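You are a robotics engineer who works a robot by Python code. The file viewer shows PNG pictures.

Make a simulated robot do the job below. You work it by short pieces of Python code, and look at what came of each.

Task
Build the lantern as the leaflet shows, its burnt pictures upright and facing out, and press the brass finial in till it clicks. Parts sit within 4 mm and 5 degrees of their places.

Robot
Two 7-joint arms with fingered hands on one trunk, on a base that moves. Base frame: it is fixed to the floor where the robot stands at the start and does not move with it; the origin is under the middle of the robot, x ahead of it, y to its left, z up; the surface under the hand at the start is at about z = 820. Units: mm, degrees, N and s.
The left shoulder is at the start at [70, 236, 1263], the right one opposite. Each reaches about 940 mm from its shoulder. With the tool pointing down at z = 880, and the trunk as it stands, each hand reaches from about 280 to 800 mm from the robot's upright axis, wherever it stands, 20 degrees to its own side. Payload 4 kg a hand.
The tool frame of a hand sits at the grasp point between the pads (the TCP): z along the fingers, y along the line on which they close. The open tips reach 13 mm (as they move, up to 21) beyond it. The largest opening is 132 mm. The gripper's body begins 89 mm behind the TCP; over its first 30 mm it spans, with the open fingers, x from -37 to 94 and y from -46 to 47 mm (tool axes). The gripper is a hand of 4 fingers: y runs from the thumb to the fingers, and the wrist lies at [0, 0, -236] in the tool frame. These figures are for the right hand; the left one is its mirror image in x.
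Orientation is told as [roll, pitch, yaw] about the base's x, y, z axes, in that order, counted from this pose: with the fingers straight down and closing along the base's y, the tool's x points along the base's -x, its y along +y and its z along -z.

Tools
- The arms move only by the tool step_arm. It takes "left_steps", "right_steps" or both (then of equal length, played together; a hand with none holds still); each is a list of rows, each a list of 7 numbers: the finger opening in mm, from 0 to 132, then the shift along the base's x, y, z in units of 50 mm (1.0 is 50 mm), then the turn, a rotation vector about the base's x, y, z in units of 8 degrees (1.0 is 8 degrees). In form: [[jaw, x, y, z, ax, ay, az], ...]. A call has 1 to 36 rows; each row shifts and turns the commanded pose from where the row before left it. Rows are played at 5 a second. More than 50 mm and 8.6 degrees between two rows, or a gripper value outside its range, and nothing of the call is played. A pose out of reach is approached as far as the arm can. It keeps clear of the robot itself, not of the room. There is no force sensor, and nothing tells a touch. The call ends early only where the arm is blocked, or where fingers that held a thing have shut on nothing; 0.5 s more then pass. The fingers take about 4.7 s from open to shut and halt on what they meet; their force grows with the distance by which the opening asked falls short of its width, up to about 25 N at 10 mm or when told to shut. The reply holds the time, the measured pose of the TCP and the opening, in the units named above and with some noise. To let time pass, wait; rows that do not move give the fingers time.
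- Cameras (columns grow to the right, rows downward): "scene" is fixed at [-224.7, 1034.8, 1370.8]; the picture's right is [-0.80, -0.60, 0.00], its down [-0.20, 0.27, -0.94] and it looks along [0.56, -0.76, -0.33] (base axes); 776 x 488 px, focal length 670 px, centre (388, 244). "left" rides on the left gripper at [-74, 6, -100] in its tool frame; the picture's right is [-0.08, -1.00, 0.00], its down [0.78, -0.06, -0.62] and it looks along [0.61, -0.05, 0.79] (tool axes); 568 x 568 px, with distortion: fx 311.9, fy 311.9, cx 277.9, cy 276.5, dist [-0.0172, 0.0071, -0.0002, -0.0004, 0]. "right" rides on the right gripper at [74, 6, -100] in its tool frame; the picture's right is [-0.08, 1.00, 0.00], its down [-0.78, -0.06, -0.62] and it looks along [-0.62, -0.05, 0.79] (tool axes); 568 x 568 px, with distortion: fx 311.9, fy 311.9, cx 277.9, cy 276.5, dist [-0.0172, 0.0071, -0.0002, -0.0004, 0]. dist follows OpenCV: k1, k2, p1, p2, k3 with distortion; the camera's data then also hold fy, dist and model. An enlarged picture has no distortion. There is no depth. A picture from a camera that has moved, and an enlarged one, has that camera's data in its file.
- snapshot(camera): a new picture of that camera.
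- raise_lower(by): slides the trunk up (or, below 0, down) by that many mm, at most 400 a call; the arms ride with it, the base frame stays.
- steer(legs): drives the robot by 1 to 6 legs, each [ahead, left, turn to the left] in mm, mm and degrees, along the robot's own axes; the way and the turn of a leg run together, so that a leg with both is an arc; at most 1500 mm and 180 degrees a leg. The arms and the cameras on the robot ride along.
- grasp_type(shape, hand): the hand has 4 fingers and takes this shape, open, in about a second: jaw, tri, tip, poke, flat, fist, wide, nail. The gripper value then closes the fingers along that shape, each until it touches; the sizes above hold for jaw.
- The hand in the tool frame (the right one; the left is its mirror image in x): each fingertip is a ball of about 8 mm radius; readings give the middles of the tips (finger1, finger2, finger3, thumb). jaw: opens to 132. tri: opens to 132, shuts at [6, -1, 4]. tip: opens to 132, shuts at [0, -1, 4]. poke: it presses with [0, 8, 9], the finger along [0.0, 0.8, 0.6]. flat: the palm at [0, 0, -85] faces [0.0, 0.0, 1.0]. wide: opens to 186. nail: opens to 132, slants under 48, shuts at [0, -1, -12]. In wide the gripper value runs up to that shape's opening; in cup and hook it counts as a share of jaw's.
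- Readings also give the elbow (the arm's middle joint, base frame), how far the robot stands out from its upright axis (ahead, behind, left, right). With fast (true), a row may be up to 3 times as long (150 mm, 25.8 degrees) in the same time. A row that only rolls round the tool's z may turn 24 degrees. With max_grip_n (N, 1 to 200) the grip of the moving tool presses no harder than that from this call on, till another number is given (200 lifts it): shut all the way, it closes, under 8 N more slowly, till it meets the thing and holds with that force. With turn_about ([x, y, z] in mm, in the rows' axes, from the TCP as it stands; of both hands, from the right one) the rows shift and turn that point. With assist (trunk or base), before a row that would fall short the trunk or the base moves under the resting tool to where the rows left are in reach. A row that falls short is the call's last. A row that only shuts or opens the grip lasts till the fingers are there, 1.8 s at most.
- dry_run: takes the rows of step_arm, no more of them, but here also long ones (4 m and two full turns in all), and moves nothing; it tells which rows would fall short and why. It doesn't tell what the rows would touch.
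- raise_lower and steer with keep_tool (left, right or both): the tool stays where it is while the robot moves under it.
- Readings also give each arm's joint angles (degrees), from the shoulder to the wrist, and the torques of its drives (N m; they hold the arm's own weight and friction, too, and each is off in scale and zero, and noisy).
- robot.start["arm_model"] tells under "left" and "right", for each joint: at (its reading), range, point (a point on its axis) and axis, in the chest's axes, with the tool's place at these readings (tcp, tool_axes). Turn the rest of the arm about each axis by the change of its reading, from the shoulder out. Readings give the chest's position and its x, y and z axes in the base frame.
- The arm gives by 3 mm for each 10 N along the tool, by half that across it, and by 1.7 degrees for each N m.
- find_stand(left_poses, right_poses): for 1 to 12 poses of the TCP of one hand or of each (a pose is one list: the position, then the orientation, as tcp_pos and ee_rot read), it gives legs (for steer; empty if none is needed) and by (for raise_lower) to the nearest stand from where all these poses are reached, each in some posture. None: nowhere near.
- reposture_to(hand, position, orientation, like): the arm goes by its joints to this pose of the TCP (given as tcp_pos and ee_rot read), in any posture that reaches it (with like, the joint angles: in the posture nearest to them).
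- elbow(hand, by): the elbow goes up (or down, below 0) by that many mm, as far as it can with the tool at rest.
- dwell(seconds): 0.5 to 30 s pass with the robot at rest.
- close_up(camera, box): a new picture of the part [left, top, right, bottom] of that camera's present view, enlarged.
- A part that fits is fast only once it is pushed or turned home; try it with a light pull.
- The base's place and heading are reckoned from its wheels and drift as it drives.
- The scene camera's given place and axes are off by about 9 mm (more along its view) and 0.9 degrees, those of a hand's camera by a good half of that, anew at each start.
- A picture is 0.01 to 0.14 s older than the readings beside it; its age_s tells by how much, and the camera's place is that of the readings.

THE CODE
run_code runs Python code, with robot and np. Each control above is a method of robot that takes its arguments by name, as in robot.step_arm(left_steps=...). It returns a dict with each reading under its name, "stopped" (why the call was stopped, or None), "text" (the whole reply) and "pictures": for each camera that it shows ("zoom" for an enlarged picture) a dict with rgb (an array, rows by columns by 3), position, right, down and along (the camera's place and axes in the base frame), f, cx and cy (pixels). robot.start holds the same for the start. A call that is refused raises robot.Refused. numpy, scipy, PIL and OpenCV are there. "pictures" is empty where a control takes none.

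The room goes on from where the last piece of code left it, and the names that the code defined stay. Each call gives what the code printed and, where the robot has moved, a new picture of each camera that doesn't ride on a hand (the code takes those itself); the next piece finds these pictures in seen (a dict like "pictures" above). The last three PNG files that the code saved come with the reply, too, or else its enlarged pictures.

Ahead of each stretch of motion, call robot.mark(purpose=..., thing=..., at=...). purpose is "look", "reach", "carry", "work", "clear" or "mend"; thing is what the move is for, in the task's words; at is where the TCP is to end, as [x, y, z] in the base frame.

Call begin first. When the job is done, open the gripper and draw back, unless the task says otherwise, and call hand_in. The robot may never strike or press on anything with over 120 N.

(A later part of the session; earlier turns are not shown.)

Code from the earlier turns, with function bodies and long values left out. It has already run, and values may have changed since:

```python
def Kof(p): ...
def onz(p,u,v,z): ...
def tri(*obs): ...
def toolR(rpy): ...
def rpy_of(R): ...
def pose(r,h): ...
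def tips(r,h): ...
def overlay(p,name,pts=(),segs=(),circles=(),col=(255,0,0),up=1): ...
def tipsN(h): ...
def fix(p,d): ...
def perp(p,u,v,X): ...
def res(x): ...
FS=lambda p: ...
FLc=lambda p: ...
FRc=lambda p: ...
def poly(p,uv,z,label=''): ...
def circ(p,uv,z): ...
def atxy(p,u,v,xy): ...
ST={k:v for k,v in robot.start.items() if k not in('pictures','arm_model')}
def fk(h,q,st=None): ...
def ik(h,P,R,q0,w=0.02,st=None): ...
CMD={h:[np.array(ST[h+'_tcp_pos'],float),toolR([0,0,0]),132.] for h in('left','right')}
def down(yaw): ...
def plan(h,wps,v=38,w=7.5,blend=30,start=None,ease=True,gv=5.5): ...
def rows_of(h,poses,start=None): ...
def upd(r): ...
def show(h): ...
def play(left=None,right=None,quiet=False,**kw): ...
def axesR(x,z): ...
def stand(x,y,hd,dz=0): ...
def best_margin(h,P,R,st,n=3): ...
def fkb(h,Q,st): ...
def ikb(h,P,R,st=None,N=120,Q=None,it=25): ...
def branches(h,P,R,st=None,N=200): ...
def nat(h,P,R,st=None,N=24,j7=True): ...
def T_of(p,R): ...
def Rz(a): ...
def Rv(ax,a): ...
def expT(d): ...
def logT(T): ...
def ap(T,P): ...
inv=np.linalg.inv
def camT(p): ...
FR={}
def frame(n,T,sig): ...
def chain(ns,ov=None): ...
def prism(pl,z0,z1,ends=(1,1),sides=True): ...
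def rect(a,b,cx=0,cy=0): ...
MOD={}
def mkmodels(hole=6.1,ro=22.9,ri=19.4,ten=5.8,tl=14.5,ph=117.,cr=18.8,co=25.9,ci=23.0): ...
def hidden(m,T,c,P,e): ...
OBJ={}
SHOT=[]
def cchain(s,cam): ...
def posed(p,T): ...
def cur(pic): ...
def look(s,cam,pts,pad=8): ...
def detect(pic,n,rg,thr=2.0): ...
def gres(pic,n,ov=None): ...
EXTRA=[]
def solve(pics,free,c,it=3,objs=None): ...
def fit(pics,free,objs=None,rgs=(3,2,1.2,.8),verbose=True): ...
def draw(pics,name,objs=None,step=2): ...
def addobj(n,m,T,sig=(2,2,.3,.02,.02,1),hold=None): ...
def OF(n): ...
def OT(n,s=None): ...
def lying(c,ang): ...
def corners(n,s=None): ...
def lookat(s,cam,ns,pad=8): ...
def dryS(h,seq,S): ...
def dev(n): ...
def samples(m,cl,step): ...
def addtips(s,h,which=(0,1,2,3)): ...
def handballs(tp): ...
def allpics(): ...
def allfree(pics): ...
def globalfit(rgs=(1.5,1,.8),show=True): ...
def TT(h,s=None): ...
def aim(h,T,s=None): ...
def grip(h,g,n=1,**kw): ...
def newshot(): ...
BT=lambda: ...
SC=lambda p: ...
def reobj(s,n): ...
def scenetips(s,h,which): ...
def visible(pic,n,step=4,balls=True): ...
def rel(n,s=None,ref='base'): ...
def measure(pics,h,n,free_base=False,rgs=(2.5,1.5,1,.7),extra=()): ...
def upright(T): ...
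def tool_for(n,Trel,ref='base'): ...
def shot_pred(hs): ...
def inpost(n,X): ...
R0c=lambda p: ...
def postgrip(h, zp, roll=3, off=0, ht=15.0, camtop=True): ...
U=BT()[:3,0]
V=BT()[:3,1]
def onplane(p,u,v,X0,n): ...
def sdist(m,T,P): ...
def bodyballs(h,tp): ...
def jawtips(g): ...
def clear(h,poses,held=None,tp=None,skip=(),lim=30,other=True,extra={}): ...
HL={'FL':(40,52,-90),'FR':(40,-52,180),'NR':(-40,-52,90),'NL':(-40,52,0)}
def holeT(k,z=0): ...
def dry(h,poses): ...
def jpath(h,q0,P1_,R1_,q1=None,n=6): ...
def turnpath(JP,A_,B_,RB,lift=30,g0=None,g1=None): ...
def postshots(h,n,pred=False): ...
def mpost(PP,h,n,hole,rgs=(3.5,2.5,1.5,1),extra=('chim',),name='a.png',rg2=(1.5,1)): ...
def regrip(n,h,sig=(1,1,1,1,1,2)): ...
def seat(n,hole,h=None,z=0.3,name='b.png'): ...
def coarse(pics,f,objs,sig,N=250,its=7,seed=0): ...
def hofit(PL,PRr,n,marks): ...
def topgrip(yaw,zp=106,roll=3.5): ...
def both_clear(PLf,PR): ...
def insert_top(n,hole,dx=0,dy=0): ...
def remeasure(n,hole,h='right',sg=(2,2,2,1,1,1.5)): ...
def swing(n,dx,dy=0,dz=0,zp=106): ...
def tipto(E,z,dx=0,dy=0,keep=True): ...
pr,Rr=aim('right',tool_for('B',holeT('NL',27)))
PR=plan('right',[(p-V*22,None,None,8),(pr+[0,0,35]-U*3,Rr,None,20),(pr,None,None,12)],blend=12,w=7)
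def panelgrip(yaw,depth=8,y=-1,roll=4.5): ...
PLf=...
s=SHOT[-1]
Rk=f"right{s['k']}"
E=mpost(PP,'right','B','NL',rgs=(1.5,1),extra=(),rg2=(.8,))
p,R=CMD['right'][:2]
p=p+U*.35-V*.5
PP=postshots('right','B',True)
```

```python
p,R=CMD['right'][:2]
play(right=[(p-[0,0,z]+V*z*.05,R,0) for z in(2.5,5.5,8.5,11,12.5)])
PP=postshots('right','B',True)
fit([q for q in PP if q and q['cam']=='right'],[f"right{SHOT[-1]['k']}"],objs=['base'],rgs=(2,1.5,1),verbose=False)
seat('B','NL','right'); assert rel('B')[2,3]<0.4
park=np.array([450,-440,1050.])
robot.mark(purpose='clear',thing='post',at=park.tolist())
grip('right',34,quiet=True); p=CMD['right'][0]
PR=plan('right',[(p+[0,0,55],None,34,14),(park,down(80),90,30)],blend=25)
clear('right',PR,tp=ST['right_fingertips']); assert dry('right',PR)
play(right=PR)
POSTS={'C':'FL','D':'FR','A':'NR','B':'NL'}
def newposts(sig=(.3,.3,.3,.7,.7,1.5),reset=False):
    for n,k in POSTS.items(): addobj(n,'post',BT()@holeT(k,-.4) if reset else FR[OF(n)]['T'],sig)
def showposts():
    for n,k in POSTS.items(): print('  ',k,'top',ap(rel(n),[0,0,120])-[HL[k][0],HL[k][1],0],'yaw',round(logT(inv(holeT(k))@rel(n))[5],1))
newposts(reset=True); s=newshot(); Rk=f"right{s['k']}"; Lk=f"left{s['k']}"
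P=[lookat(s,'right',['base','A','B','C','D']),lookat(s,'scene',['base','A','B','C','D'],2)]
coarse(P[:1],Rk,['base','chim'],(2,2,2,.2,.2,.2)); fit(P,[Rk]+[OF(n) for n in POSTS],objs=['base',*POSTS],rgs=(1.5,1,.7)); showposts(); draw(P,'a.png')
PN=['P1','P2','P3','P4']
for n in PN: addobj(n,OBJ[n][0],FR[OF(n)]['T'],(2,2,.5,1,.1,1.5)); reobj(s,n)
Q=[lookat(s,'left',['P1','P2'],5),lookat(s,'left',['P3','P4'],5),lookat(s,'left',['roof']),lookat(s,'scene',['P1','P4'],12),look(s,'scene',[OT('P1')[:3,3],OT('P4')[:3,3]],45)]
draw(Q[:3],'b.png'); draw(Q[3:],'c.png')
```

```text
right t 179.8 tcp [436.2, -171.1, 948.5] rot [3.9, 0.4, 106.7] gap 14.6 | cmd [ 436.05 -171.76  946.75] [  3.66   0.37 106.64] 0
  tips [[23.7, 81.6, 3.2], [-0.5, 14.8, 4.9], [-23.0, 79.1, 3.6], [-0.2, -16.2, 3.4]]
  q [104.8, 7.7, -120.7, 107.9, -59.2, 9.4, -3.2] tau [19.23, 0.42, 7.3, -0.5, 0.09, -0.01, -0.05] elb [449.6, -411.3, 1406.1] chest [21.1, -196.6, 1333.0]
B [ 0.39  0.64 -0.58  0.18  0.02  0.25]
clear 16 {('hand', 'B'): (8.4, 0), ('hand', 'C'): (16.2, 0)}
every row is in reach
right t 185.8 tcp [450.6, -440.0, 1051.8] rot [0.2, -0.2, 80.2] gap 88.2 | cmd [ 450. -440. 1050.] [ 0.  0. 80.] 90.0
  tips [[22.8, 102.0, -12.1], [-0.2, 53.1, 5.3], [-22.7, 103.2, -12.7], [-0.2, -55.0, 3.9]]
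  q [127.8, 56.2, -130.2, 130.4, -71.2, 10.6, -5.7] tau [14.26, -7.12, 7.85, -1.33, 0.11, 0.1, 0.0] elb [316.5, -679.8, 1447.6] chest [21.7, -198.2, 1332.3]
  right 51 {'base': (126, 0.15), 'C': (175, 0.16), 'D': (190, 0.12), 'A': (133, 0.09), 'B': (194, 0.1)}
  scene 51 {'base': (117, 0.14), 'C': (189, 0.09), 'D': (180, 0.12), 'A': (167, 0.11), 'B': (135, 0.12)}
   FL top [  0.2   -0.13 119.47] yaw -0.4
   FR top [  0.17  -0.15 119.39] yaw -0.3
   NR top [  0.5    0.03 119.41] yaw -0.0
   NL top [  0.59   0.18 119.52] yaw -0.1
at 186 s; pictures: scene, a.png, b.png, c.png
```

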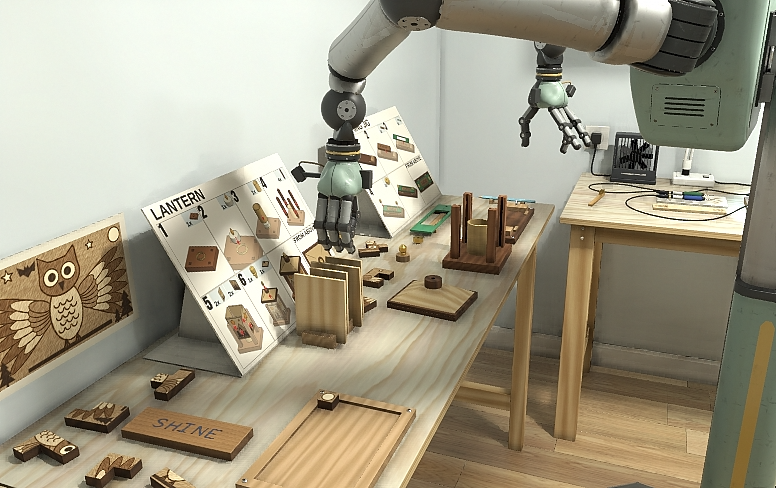

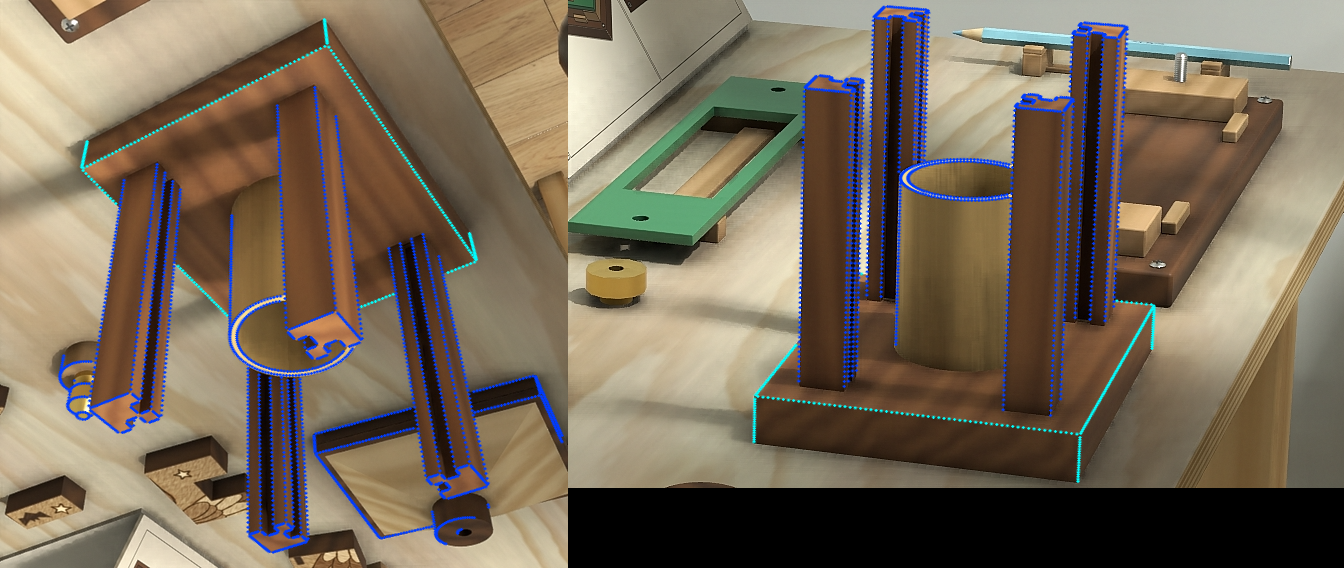

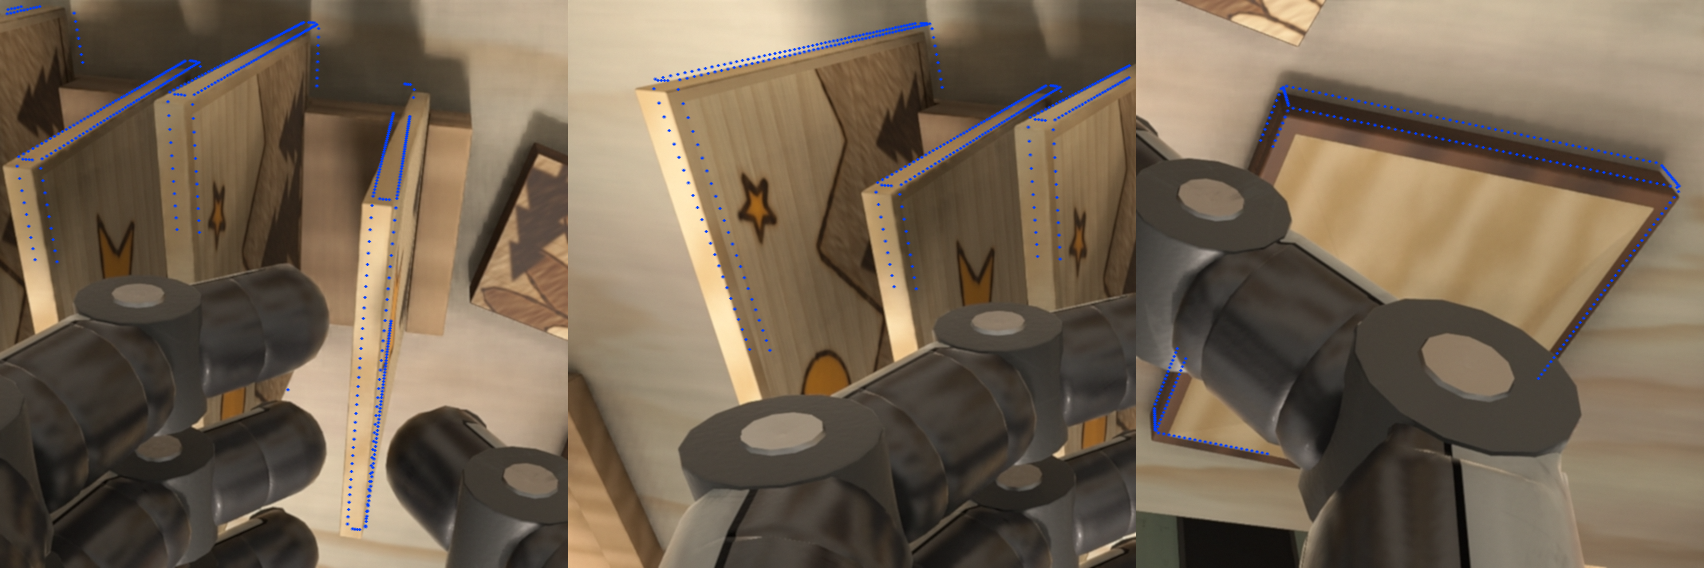

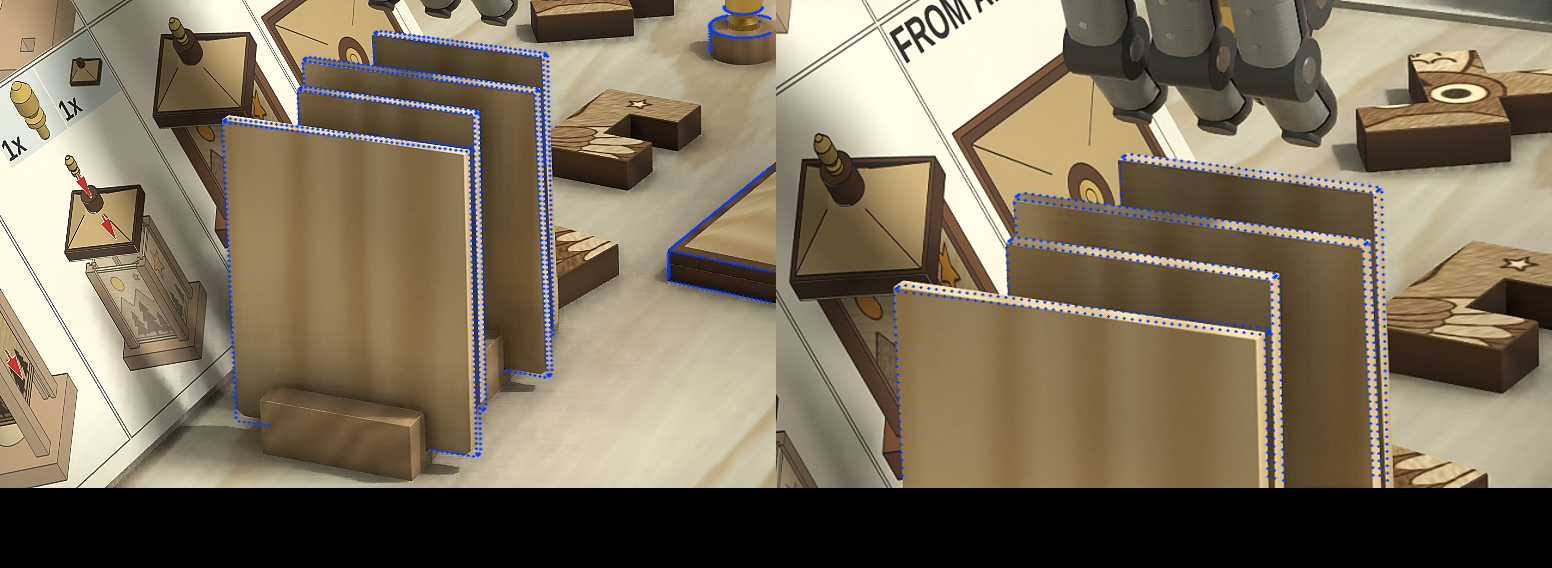

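```python
def mkpanels(ph=116,t=2.0):
    for n,w in(('wide',47),('narrow',35)):
        pl=[(-w,0),(w,0),(w,-ph+3),(w-3,-ph),(-w+3,-ph),(-w,-ph+3)]; E=[]
        for i,a in enumerate(pl):
            b=pl[(i+1)%6]
            for y in(-t,t): E.append(((a[0],y,a[1]),(b[0],y,b[1])))
            E.append(((a[0],-t,a[1]),(a[0],t,a[1])))
        MOD[n]=dict(E=E,C=[],S=[],box=[((-w,-t,-ph+3),(w,t,0)),((-w+3,-t,-ph),(w-3,t,0))],cyl=[])
mkpanels()
def clicks(L,free,sig=.25):
    # L: (pic, object name, local point, (u,v))
    def mk(pic,n,P,uv):
        def fn(ov):
            X=ap(inv(chain(pic['cc'],ov))@chain(pic['s']['obj'][n][1],ov),P); p=pic['p']; return (X[:2]/X[2]*p['f']+[p['cx'],p['cy']]-uv)*X[2]/p['f']/sig
        return (fn,pic['cc']+pic['s']['obj'][n][1],None)
    EXTRA[:]=[mk(*l) for l in L]; solve([],free,1,it=4); print('click res',np.array([np.linalg.norm(e[0](None))*sig for e in EXTRA])); EXTRA[:]=[]
clicks([(Q[0],'P1',(35,2,0),(362,204)),(Q[0],'P1',(35,-2,0),(392,206)),(Q[0],'P1',(-35,2,0),(341,536)),(Q[0],'P1',(-35,-2,0),(362,537)),(Q[0],'P1',(35,-2,-113),(430,95)),
 (Q[0],'P2',(47,2,0),(154,100)),(Q[0],'P2',(47,-2,-113),(311,27)),(Q[0],'P3',(35,2,0),(4,167)),(Q[0],'P3',(35,-2,0),(36,167)),(Q[1],'P4',(47,2,0),(68,90)),(Q[1],'P4',(47,-2,0),(99,92)),(Q[1],'P4',(47,-2,-113),(355,28)),
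 (Q[4],'P4',(47,2,0),(894-776,286)),(Q[4],'P4',(-47,2,0),(1258-776,340)),(Q[4],'P3',(35,2,0),(1006-776,243)),(Q[4],'P3',(-35,2,0),(1271-776,280)),(Q[4],'P2',(47,2,0),(1012-776,199)),(Q[4],'P2',(-47,2,0),(1363-776,247)),(Q[4],'P1',(35,2,0),(1118-776,160)),(Q[4],'P1',(-35,2,0),(1374-776,193))],[Lk]+[OF(n) for n in PN])
fit(Q,[Lk]+[OF(n) for n in PN],objs=PN+['roof'],rgs=(1,.7,.6)); print(dev(Lk))
for n in PN: print(n,logT(rel(n)))
draw(Q[:2]+[Q[4]],'b.png'); print(logT(inv(TT('left'))@OT('P1')@panelgrip(0)))
```

```text
click res [0.5  0.53 0.34 0.39 0.46 0.09 0.12 0.69 0.72 0.52 0.42 0.23 0.28 0.21 0.07 0.03 0.14 0.18 0.18 0.02]
  left 51 {'P1': (87, 0.08), 'P2': (59, 0.08), 'P3': (65, 0.15), 'P4': (21, 0.13)}
  left 51 {'P2': (38, 0.07), 'P3': (65, 0.16), 'P4': (82, 0.14)}
  left 51 {'roof': (132, 0.22)}
  scene 51 {'P1': (99, 0.19), 'P2': (118, 0.23), 'P3': (101, 0.23), 'P4': (148, 0.21), 'roof': (51, 0.23)}
  scene 51 {'P1': (81, 0.21), 'P2': (84, 0.25), 'P3': (67, 0.22), 'P4': (80, 0.2)}
[-1.13 -1.53  2.41 -0.02 -0.16  0.08]
P1 [162.7  375.85 101.23  -1.93  -0.03  -1.2 ]
P2 [163.48 410.03 101.37  -2.12  -0.03  -0.7 ]
P3 [164.09 436.05 101.07   1.6   -0.1   -0.92]
P4 [164.82 469.83 101.03   2.02   0.08  -0.8 ]
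[ 0.89 -1.56 31.83  2.65  0.35 -0.06]
at 186 s; pictures: b.png
```

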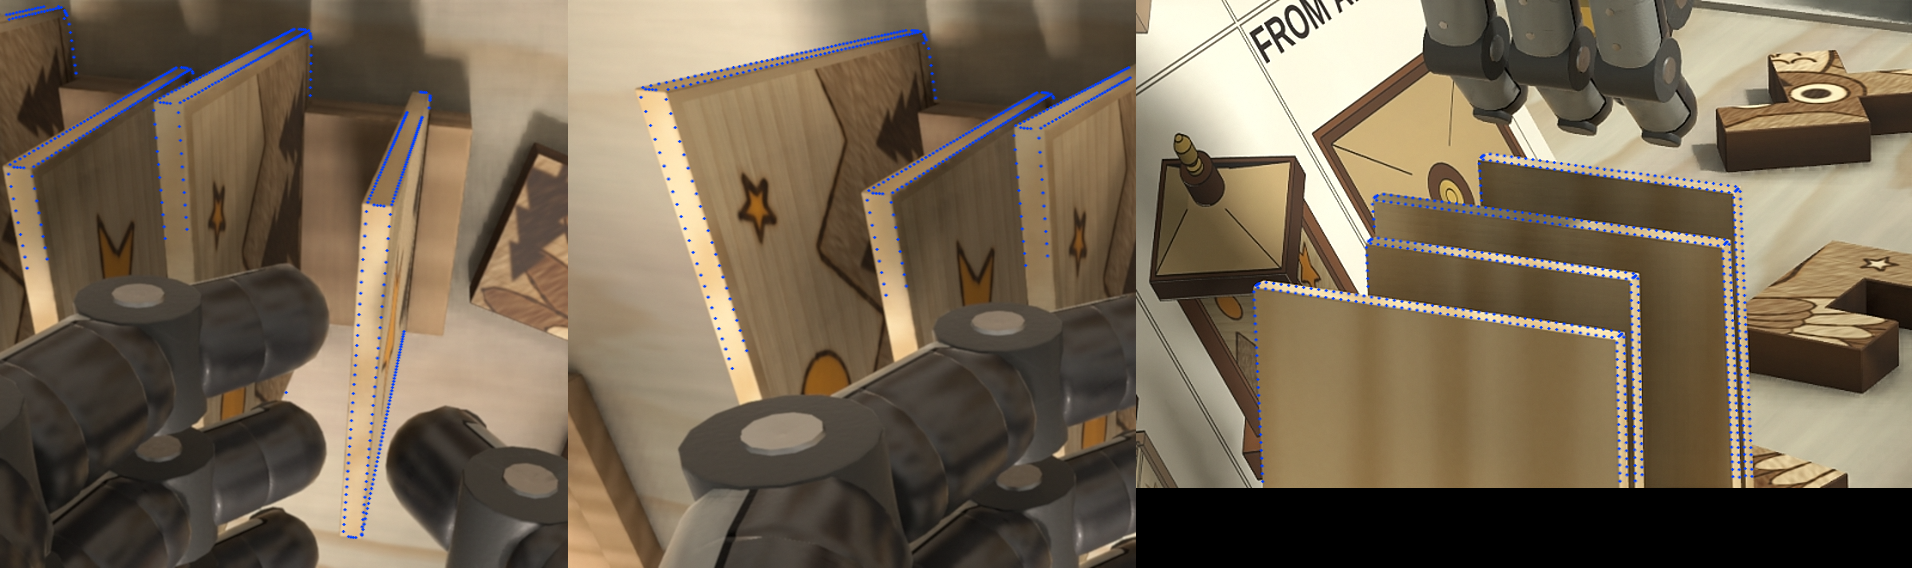

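```python
def uprightP(n):
    T=OT(n); Ru=upright(T); return T_of(ap(T,[0,0,-108])+[0,0,108],Ru)
Gp=panelgrip(0,9); TP=uprightP('P1')@Gp; p,R=aim('left',TP)
robot.mark(purpose='reach',thing='panel',at=[float(x) for x in TP[:3,3]])
play(left=plan('left',[(p+V*2.2+[0,0,18],R,None,7),(p+V*1.8+[0,0,8],R,None,6),(p,R,None,5)],blend=2),quiet=True)
grip('left',0,max_grip_n=8)
Gp1=Gp; addobj('P1','narrow',inv(Gp),(3,3,2,3,2,2),'left'); s=shot_pred(['left'])
a=lookat(s,'left',['P1'],15); c=look(s,'scene',tips(ST,'left'),30); draw([a,c],'a.png',objs=['P1','P2']); s['pics']=[]
SIDE={'R':T_of([0,-52,116],Rz(0)),'L':T_of([0,52,116],Rz(180)),'F':T_of([40,0,116],Rz(90)),'N':T_of([-40,0,116],Rz(-90))}
def sideT(k,z=0): return T_of([0,0,z],np.eye(3))@SIDE[k]
Th=BT()@sideT('R',131)@Gp; pt=Th[:3,3]-[0,1.5,1.5]
P2=plan('left',[(p+[0,0,28],None,None,9),(p+[0,0,70]-V*25,None,None,20),(pt+[0,0,18]+V*170,Th[:3,:3],None,30),(pt+[0,0,16],None,None,26),(pt,None,None,10)],blend=30)
clear('left',P2,held='P1',lim=45); dry('left',P2+plan('left',[(pt-[0,0,131],None,None)],start=P2[-1]))
```

```text
left t 189.8 tcp [533.3, 195.0, 937.8] rot [4.6, 0.1, 16.1] gap 2.0 | cmd [533.37 192.98 934.55] [ 4.57  0.32 16.13] 0
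  tips [[-23.0, 9.1, 5.1], [-0.2, 8.2, 4.6], [23.2, 8.4, 4.9], [-0.6, -10.1, 3.5]]
  q [101.9, 43.1, -125.1, 89.5, -66.9, 6.3, -124.3] tau [22.58, -1.58, 6.01, -2.93, -0.22, -0.24, 0.16] elb [307.3, 286.6, 1373.9] chest [21.7, -198.1, 1332.3]
clear 26 {('hand', 'P2'): (0.8, 0), ('hand', 'P3'): (22.6, 0), ('held', 'P2'): (29.0, 0), ('held', 'rack'): (-7.0, 1), ('held', 'leaf1'): (40.0, 0), ('held', 'table'): (6.7, 0), ('held', 'B'): (27.3, 18), ('held', 'C'): (27.4, 18), ('held', 'A'): (10.1, 25), ('held', 'D'): (10.1, 25)}
every row is in reach
at 190 s; pictures: scene, a.png
```

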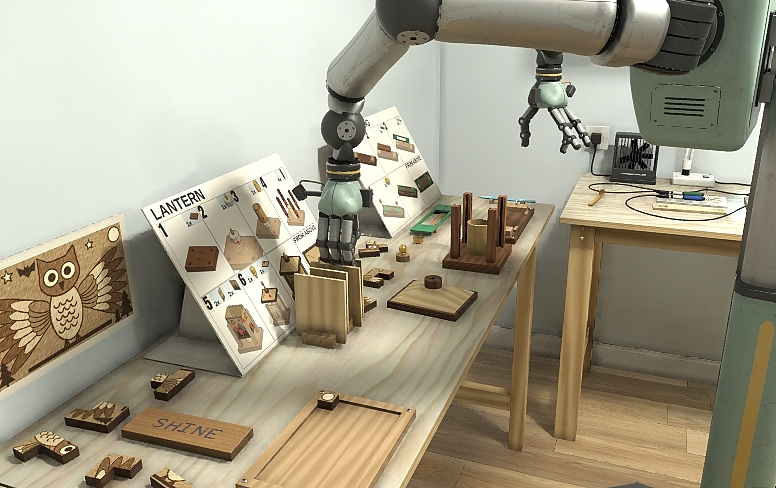

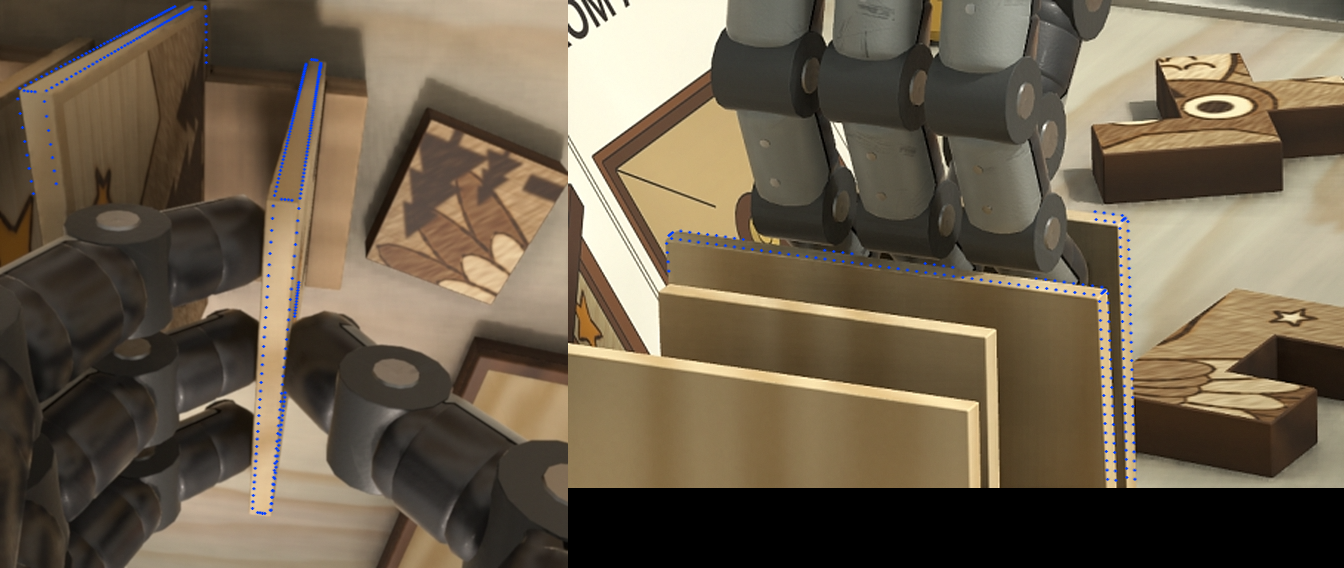

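```python
robot.mark(purpose='carry',thing='panel',at=[float(x) for x in Th[:3,3]-[0,0,131]])
play(left=plan('left',[(p+[0,0,28],None,None,8)]))
regrip('P1','left',(3,3,3,3,2,2)); s=shot_pred(['left'])
P=[lookat(s,'left',['P1'],12),lookat(s,'scene',['P1'],12)]
sc=coarse(P,OF('P1'),['P1'],(1.5,1,1.5,1.5,.7,1)); fit(P,[OF('P1')],objs=['P1'],rgs=(1,.7)); print(sc,dev(OF('P1'))); draw(P,'c.png',objs=['P1'])
assert sc>0.6
P2=plan('left',[(p+[0,0,75]-V*25,None,None,20),(pt+[0,0,18]+V*170,Th[:3,:3],None,30),(pt+[0,0,16],None,None,26),(pt,None,None,10)],blend=30)
play(left=P2)
SP={'R':('D','A'),'L':('C','B'),'F':('C','D'),'N':('A','B')}
def panelshots(n,side,pred=False):
    regrip(n,'left',(2,2,2,2,1.5,2)); newposts(); s0=SHOT[-1]; s=shot_pred(['left','right'] if pred else ['right']); T=OT(n); w=MOD[OBJ[n][0]]['box'][0][1][0]
    tops=[ap(OT(k),[0,0,120]) for k in SP[side]]; bot=ap(T,[[-w,0,-116],[w,0,-116]]); near=min(tops,key=lambda t:np.linalg.norm(t-chain(cchain(s,'left'))[:3,3]))
    return [lookat(s,'left',[n],10),lookat(s,'left',['base',*POSTS],3),look(s,'left',[near],22),look(s,'scene',np.vstack([tops,bot]),15),lookat(s,'scene',[n,*SP[side]],5),look(s,'right',np.vstack([tops,bot]),15),lookat(s,'right',['base',*POSTS],3)]
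PP=panelshots('P1','R'); draw(PP[:3],'a.png'); draw([PP[3],PP[5]],'b.png')
```

```text
left t 191.6 tcp [532.6, 195.5, 965.9] rot [4.5, 0.1, 16.1] gap 1.6 | cmd [533.37 192.98 962.55] [ 4.57  0.32 16.13] 0.0
  tips [[-23.0, 9.1, 5.1], [-0.2, 8.2, 4.6], [23.2, 8.4, 4.9], [-0.6, -10.1, 3.5]]
  q [104.9, 43.9, -124.1, 91.1, -70.0, 7.7, -124.1] tau [22.11, -3.02, 6.21, -3.1, -0.24, -0.35, 0.21] elb [302.2, 293.1, 1387.3] chest [21.7, -198.1, 1332.3]
  left 53 {'P1': (115, 0.23)}
  scene 53 {'P1': (73, 0.19)}
0.72 [ 0.14  0.19  0.24 -1.71  0.38  0.72]
left t 197.3 tcp [505.9, -258.3, 1084.4] rot [4.3, 0.1, 17.2] gap 1.1 | cmd [ 505.76 -261.55 1080.35] [ 4.49  0.01 17.25] 0.0
  tips [[-23.0, 7.6, 4.7], [-0.2, 8.2, 4.6], [23.2, 8.4, 4.9], [-0.6, -10.1, 3.5]]
  q [118.2, -12.8, -114.5, 80.8, -68.1, 32.9, -76.1] tau [21.69, 5.77, 4.88, -5.6, -0.22, -0.2, 0.19] elb [370.4, -32.0, 1477.5] chest [20.0, -201.6, 1333.1]
at 197 s; pictures: scene, c.png, a.png, b.png
```

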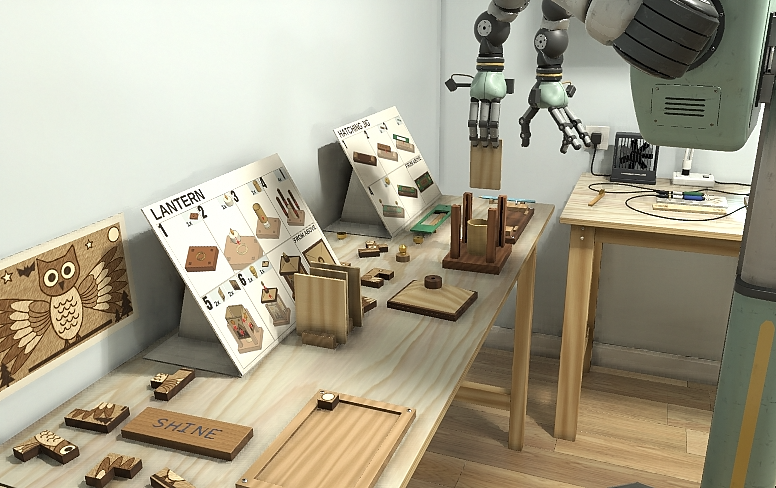

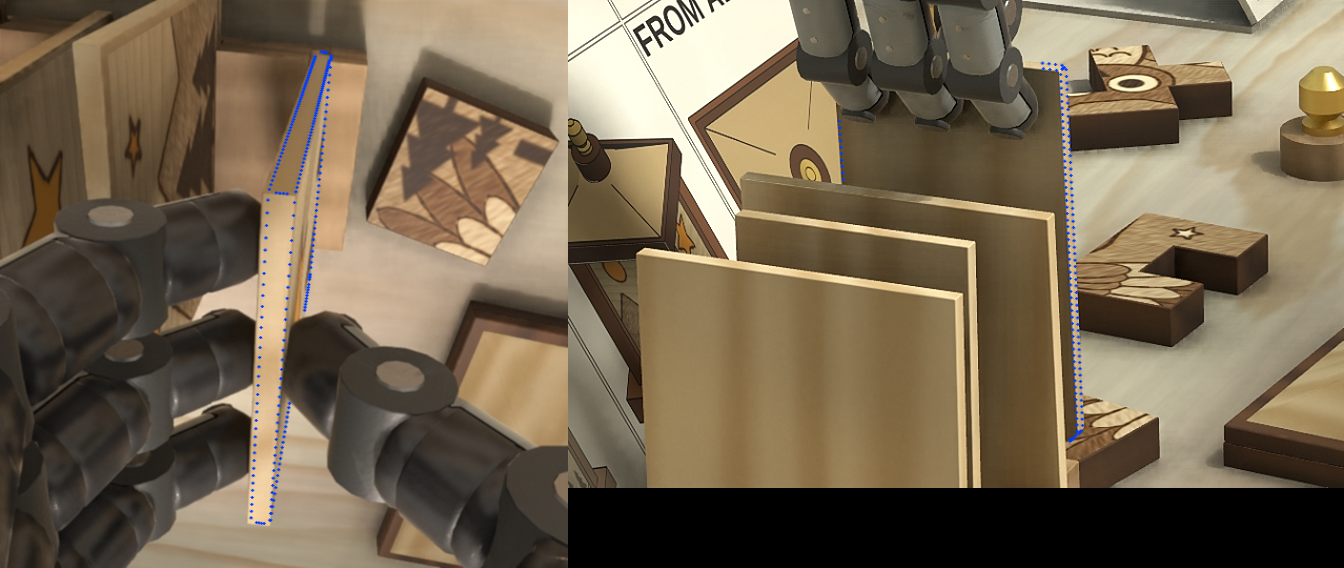

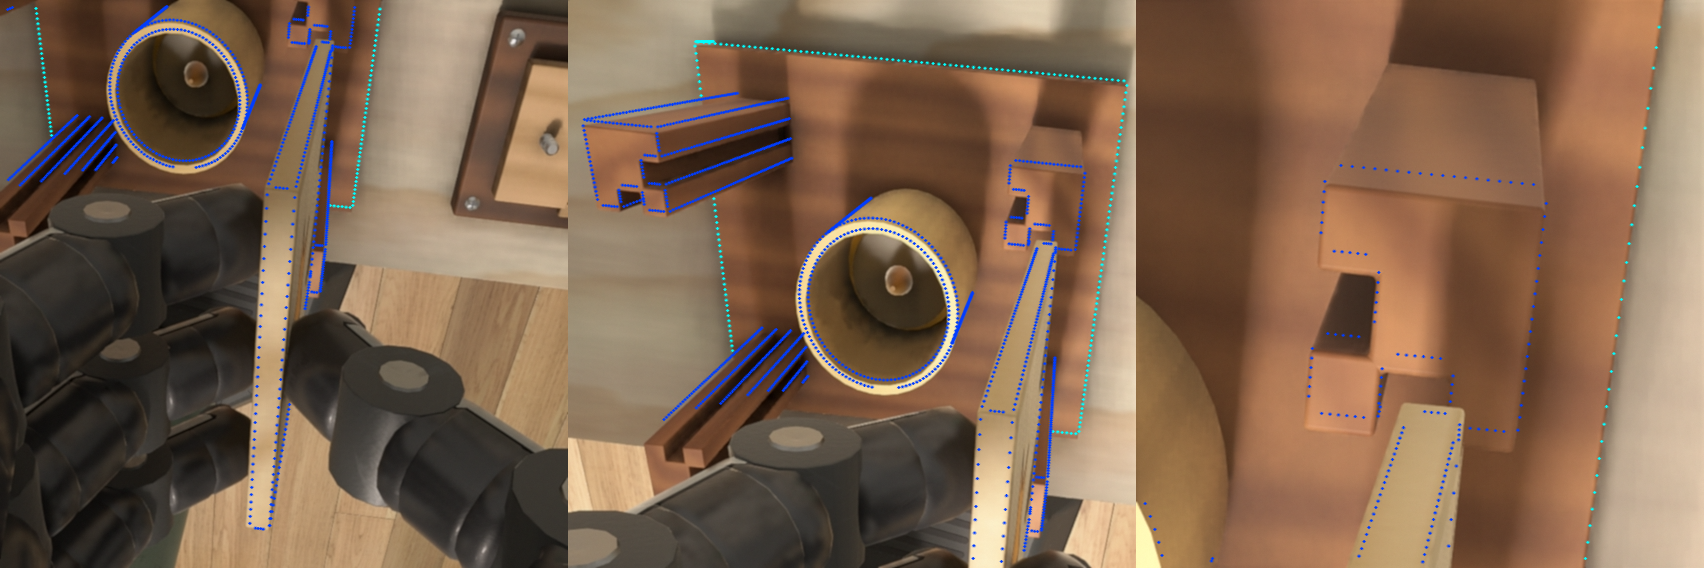

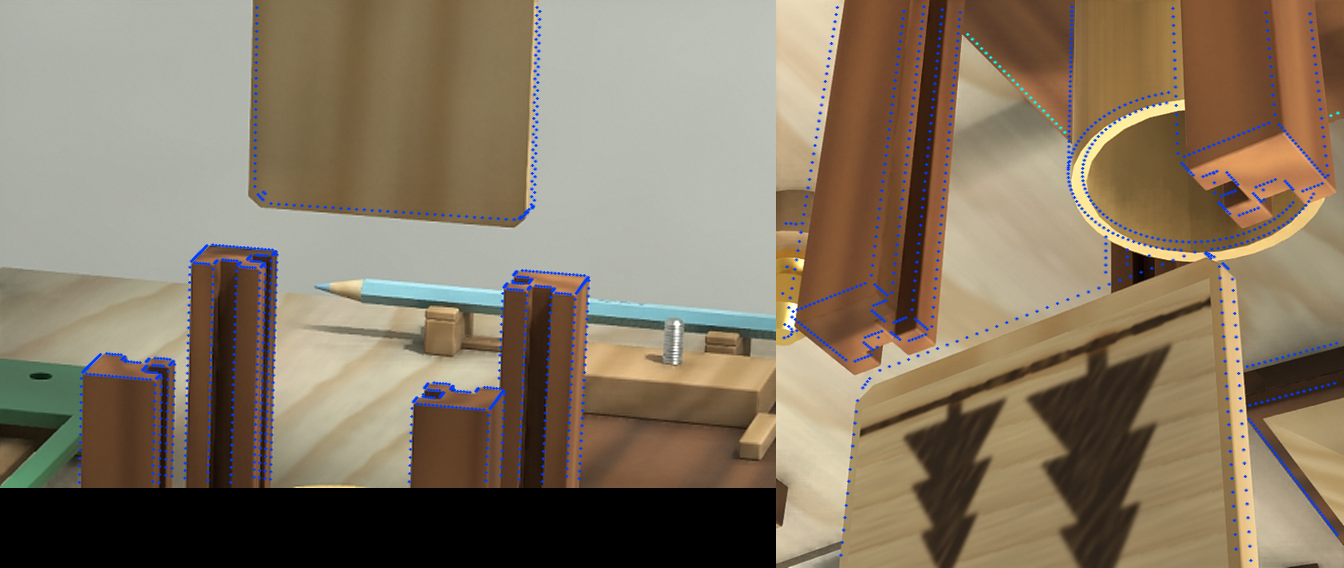

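```python
def mpanel(PP,n,side,sg=(1,1,1,1,.7,1),name='a.png',st=(1.5,1.5,1.5,.15,.15,.15)):
    s=SHOT[-1]; Lk=f"left{s['k']}"; Rk=f"right{s['k']}"; P=[p for p in PP if p]; M=['base',*POSTS]
    print(coarse([p for p in P if p['cam']=='left'],Lk,M,st),coarse([p for p in P if p['cam']=='right'],Rk,M,st),coarse(P,OF(n),[n],sg))
    fit(P,[Lk,Rk,OF(n)]+[OF(k) for k in POSTS],objs=M+[n],rgs=(1.2,.8,.6),verbose=False)
    print(' fit',[(p['cam'][0],(len(p['G'][n]['P']),round(float(np.median(abs(gres(p,n)))),2))) for p in P if n in p['G']])
    Si=inv(BT()@sideT(side)); E=Si@OT(n); w=MOD[OBJ[n][0]]['box'][0][1][0]
    print(' panel',logT(E),'grip',dev(OF(n))); print(' bottom corners',ap(E,[[-w,0,-116],[w,0,-116]]).round(2).tolist(),'post tops',[ap(Si@OT(k),[0,0,120]).round(2).tolist() for k in SP[side]])
    if name: draw([PP[2],PP[3],PP[5]],name,objs=[n,*SP[side]])
    return E
E=mpanel(PP,'P1','R')
```

```text
0.76 0.8 0.73
 fit [('l', (96, 0.1)), ('l', (70, 0.08)), ('l', (28, 0.04)), ('s', (62, 0.17)), ('s', (109, 0.17)), ('r', (51, 0.07)), ('r', (57, 0.08))]
 panel [  1.63   1.52 132.89  -1.69  -0.09   0.3 ] grip [-0.69  0.72 -0.56 -0.01 -0.57 -0.24]
 bottom corners [[-33.16, -2.09, 16.88], [36.84, -1.72, 16.99]] post tops [[40.09, -0.13, 3.31], [-39.55, 0.29, 3.33]]
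at 197 s; pictures: a.png
```

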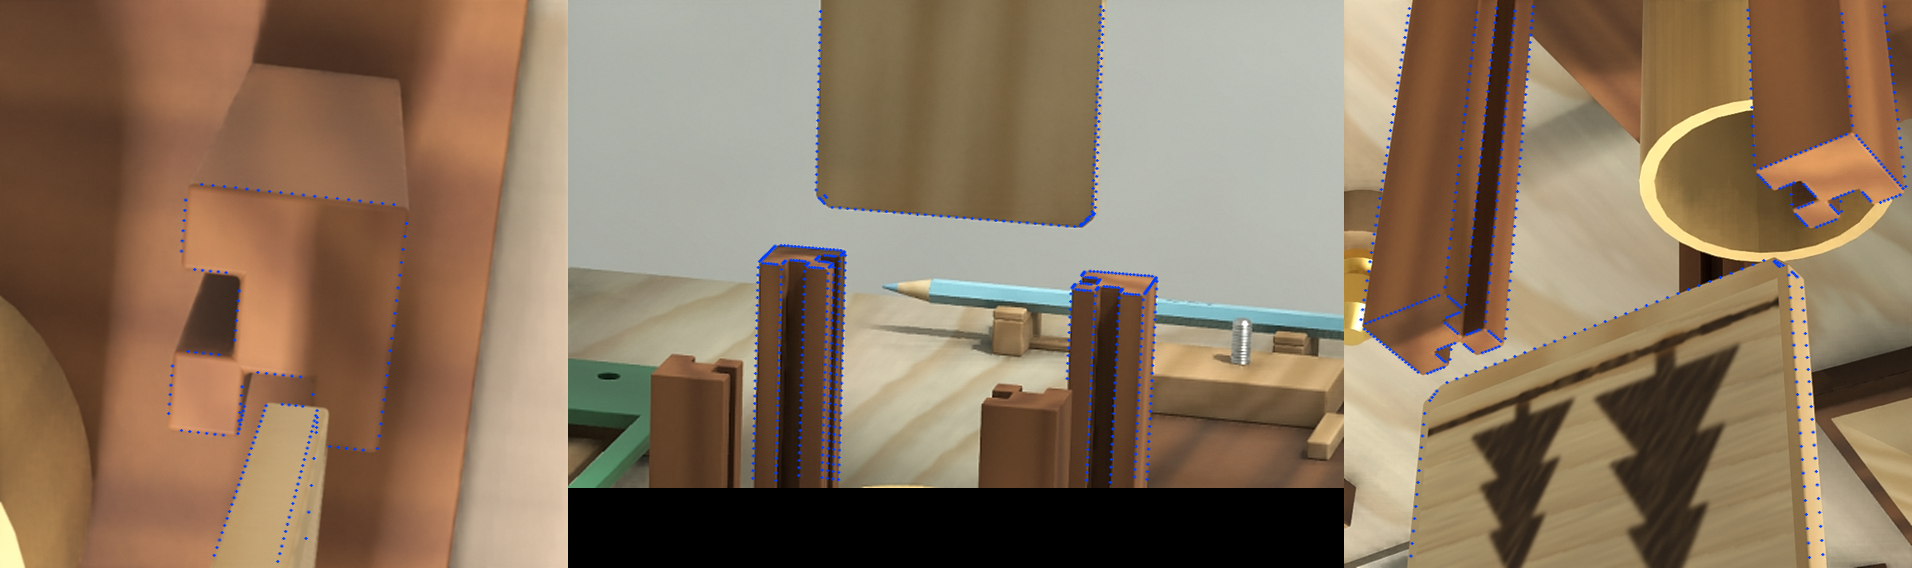

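```python
mkpanels(t=2.45)
E=mpanel(PP,'P1','R',sg=(.3,.5,.3,.3,.2,.3),st=(.3,.3,.3,.05,.05,.05),name=None)
def goal(side):
    Si=inv(BT()@sideT(side)); a,b=sorted([ap(Si@OT(k),[0,0,120]) for k in SP[side]],key=lambda t:t[0]); m=(a+b)/2
    return T_of([m[0],m[1],0],Rz(np.degrees(np.arctan2(b[1]-a[1],b[0]-a[0]))))
p,R=aim('left',tool_for('P1',sideT('R',121)@goal('R')))
play(left=plan('left',[(p+[0,0,5],R,None,4),(p,R,None,3)],blend=0),quiet=True)
PP=panelshots('P1','R',True); E=mpanel(PP,'P1','R',sg=(.5,.5,.5,.5,.3,.5),st=(.7,.7,.7,.1,.1,.1))
```

```text
0.8 0.87 0.87
 fit [('l', (131, 0.1)), ('l', (93, 0.08)), ('l', (30, 0.07)), ('s', (62, 0.21)), ('s', (109, 0.17)), ('r', (51, 0.12)), ('r', (56, 0.12))]
 panel [  1.64   1.29 133.11  -1.64   0.01   0.17] grip [-0.67  0.29 -0.45  0.09 -0.45 -0.38]
 bottom corners [[-33.38, -2.14, 17.16], [36.62, -1.93, 17.14]] post tops [[40.09, -0.1, 3.29], [-39.53, 0.31, 3.3]]
0.8 0.86 0.82
 fit [('l', (127, 0.07)), ('l', (94, 0.08)), ('l', (36, 0.05)), ('s', (68, 0.1)), ('s', (109, 0.15)), ('r', (57, 0.08)), ('r', (67, 0.11))]
 panel [  0.49   0.5  120.56  -0.25  -0.17  -0.25] grip [-0.07  0.02 -0.01 -0.12 -0.05  0.06]
 bottom corners [[-34.17, 0.15, 4.46], [35.83, -0.16, 4.66]] post tops [[40.05, -0.07, 3.32], [-39.49, 0.25, 3.36]]
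at 199 s; pictures: scene, a.png
```

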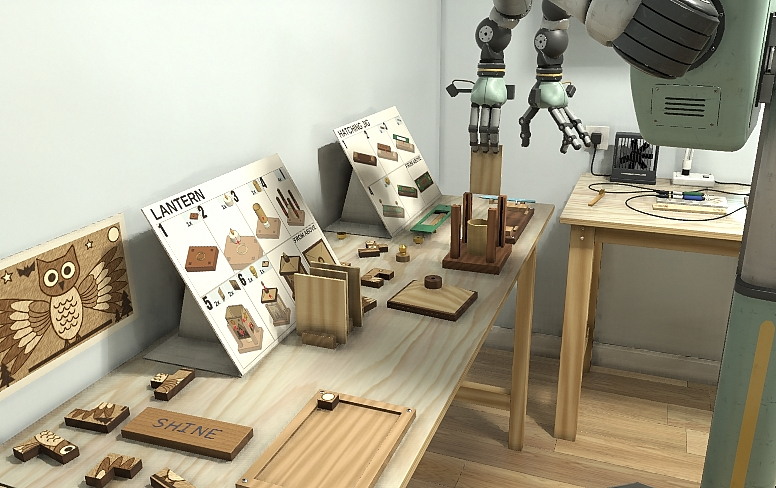

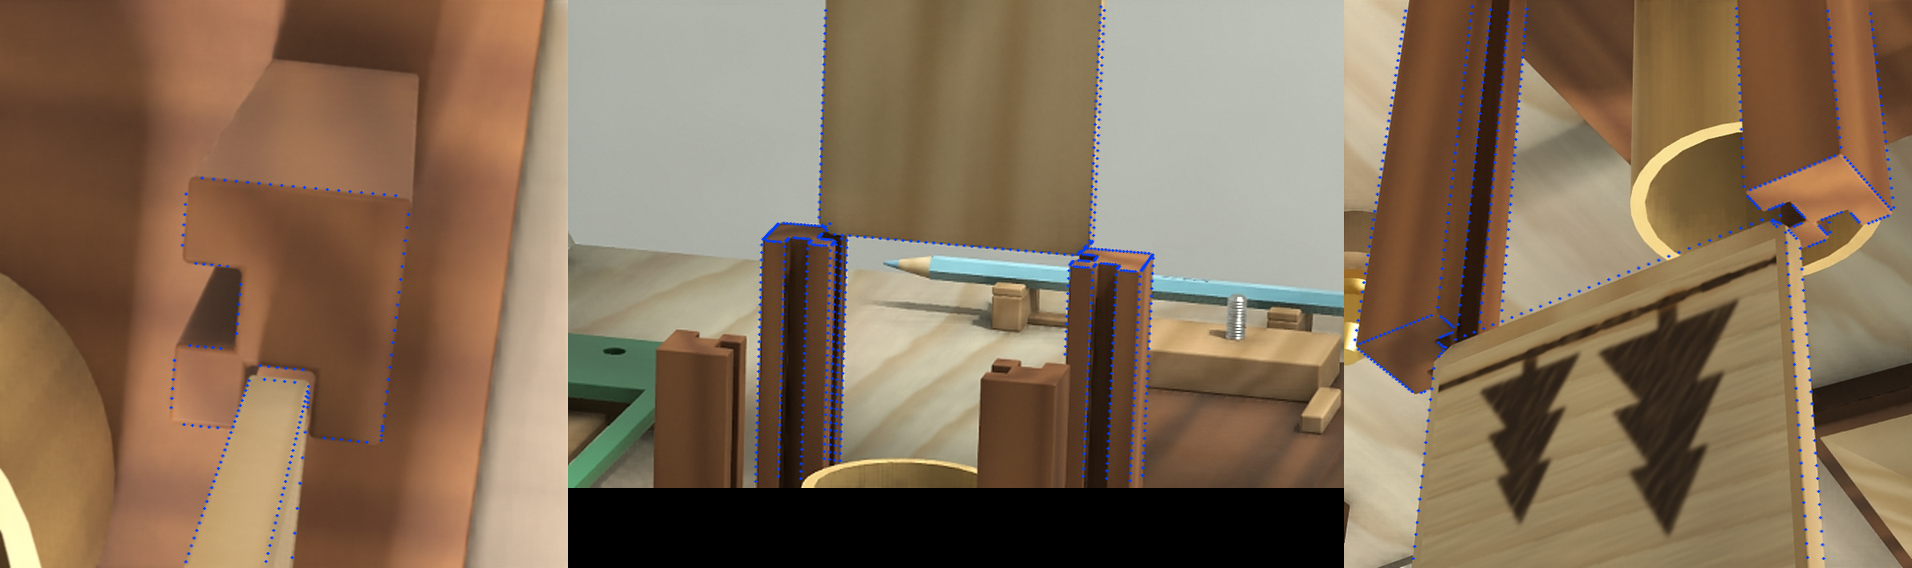

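```python
p,R=CMD['left'][:2]; p=p-U*.35
robot.mark(purpose='work',thing='panel',at=[float(x) for x in p-[0,0,120]])
play(left=[(p-[0,0,z],R,0) for z in(.8,2,3.8,6.2,9)])
PP=panelshots('P1','R',True); E=mpanel(PP,'P1','R',sg=(1,1,2,1,.7,.7),st=(1,1,1.5,.1,.1,.1))
```

```text
left t 200.0 tcp [505.0, -260.4, 1061.0] rot [5.7, 0.0, 16.5] gap 1.1 | cmd [ 504.45 -263.06 1059.25] [ 6.14  0.   16.79] 0
  tips [[-23.0, 7.6, 4.7], [-0.2, 8.2, 4.6], [23.2, 8.4, 4.9], [-0.6, -10.1, 3.5]]
  q [116.3, -14.9, -116.4, 79.3, -67.8, 32.2, -76.4] tau [21.44, 5.85, 4.6, -5.27, -0.27, -0.22, 0.2] elb [371.2, -42.0, 1465.5] chest [20.1, -201.7, 1333.1]
0.81 0.87 0.82
 fit [('l', (119, 0.08)), ('l', (88, 0.08)), ('l', (34, 0.06)), ('s', (57, 0.08)), ('s', (95, 0.18)), ('r', (43, 0.07)), ('r', (60, 0.1))]
 panel [  0.37   0.32 111.8   -0.26  -0.17  -0.3 ] grip [ 0.05  0.    0.03 -0.02  0.01  0.01]
 bottom corners [[-34.28, -0.02, -4.31], [35.72, -0.39, -4.09]] post tops [[40.04, -0.15, 3.33], [-39.48, 0.23, 3.37]]
at 200 s; pictures: scene, a.png
```

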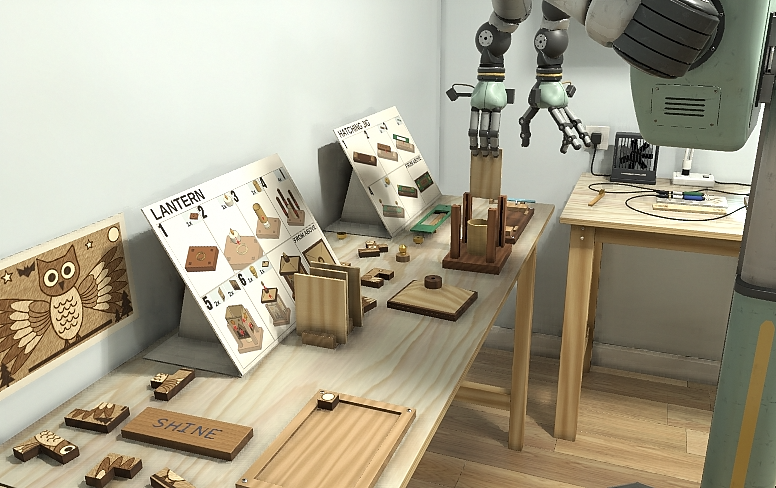

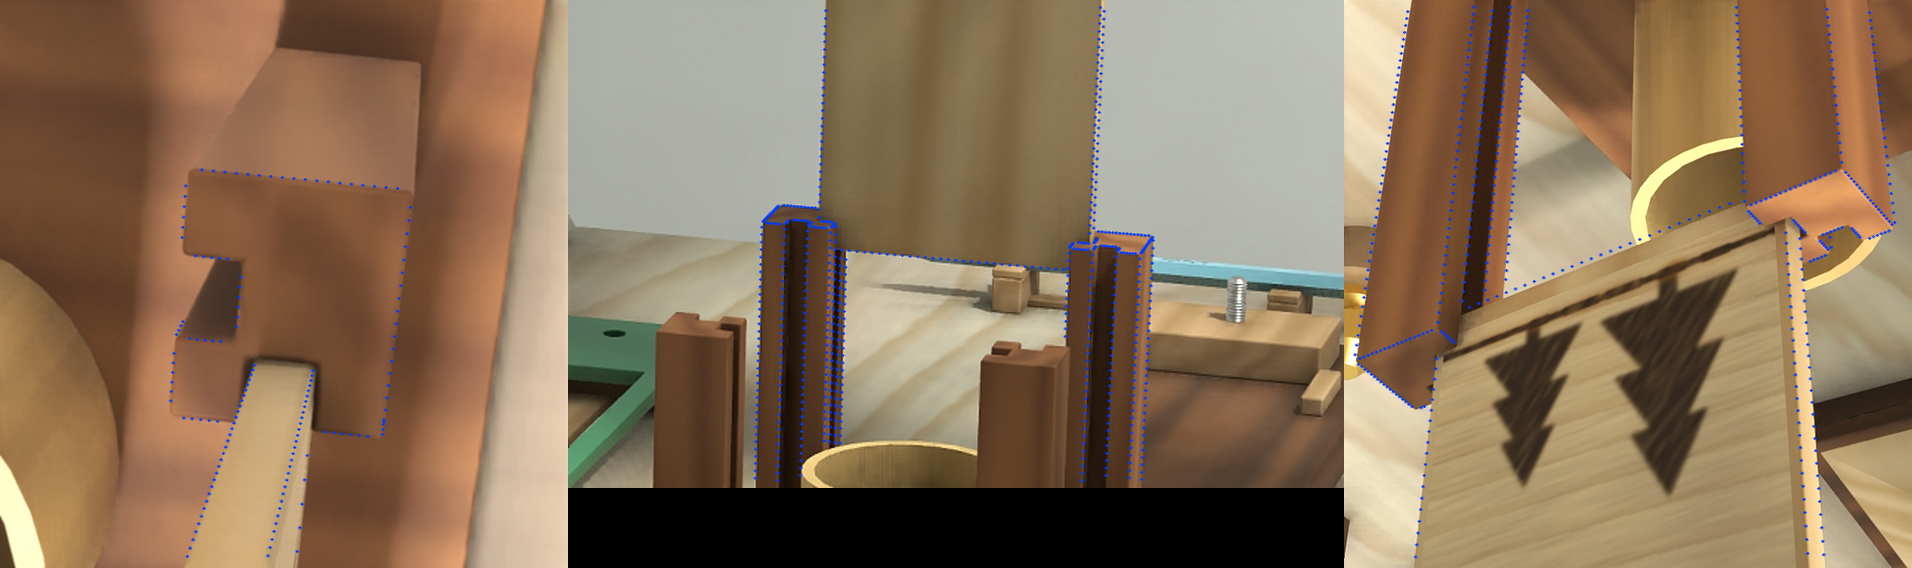

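```python
p,R=aim('left',tool_for('P1',sideT('R',22)@goal('R')))
play(left=plan('left',[(p,R,None,12)]))
PP=panelshots('P1','R',True); E=mpanel(PP,'P1','R',sg=(1,1,2,1,.7,.7),st=(1.5,1.5,1.5,.1,.1,.1),name=None)
print('tips in side frame',ap(inv(BT()@sideT('R'))@TT('left'),ST['left_fingertips']))
s=SHOT[-1]; draw([PP[0],look(s,'scene',tips(ST,'left'),25),look(s,'right',tips(ST,'left'),25)],'a.png',objs=['P1'])
```

```text
left t 202.5 tcp [503.8, -259.5, 971.5] rot [6.1, 0.0, 16.7] gap 1.1 | cmd [ 504.41 -263.34  969.46] [ 6.39  0.18 16.82] 0.0
  tips [[-23.0, 7.6, 4.7], [-0.2, 8.2, 4.6], [23.2, 8.4, 4.9], [0.5, -9.5, 4.0]]
  q [105.3, -17.0, -120.5, 75.6, -65.2, 23.8, -76.7] tau [22.02, 3.52, 4.25, -5.13, -0.41, -0.08, 0.1] elb [390.0, -50.2, 1403.5] chest [20.0, -201.7, 1333.1]
0.82 0.86 0.8
 fit [('l', (63, 0.1)), ('l', (62, 0.15)), ('l', (19, 0.05)), ('s', (12, 0.08)), ('s', (12, 0.16)), ('r', (37, 0.07)), ('r', (43, 0.11))]
 panel [-0.4   0.28 21.07  0.26 -0.18 -0.03] grip [ 0.01 -0.05 -0.64  0.37 -0.06  0.14]
 bottom corners [[-35.04, 0.83, -95.04], [34.96, 0.8, -94.82]] post tops [[39.96, 0.12, 3.38], [-40.63, 0.27, 3.4]]
tips in side frame [[ 23.23   8.5   13.11]
 [  0.44   9.32  13.28]
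 [-22.96   9.79  13.01]
 [ -0.44  -8.33  11.98]]
at 202 s; pictures: scene, a.png
```

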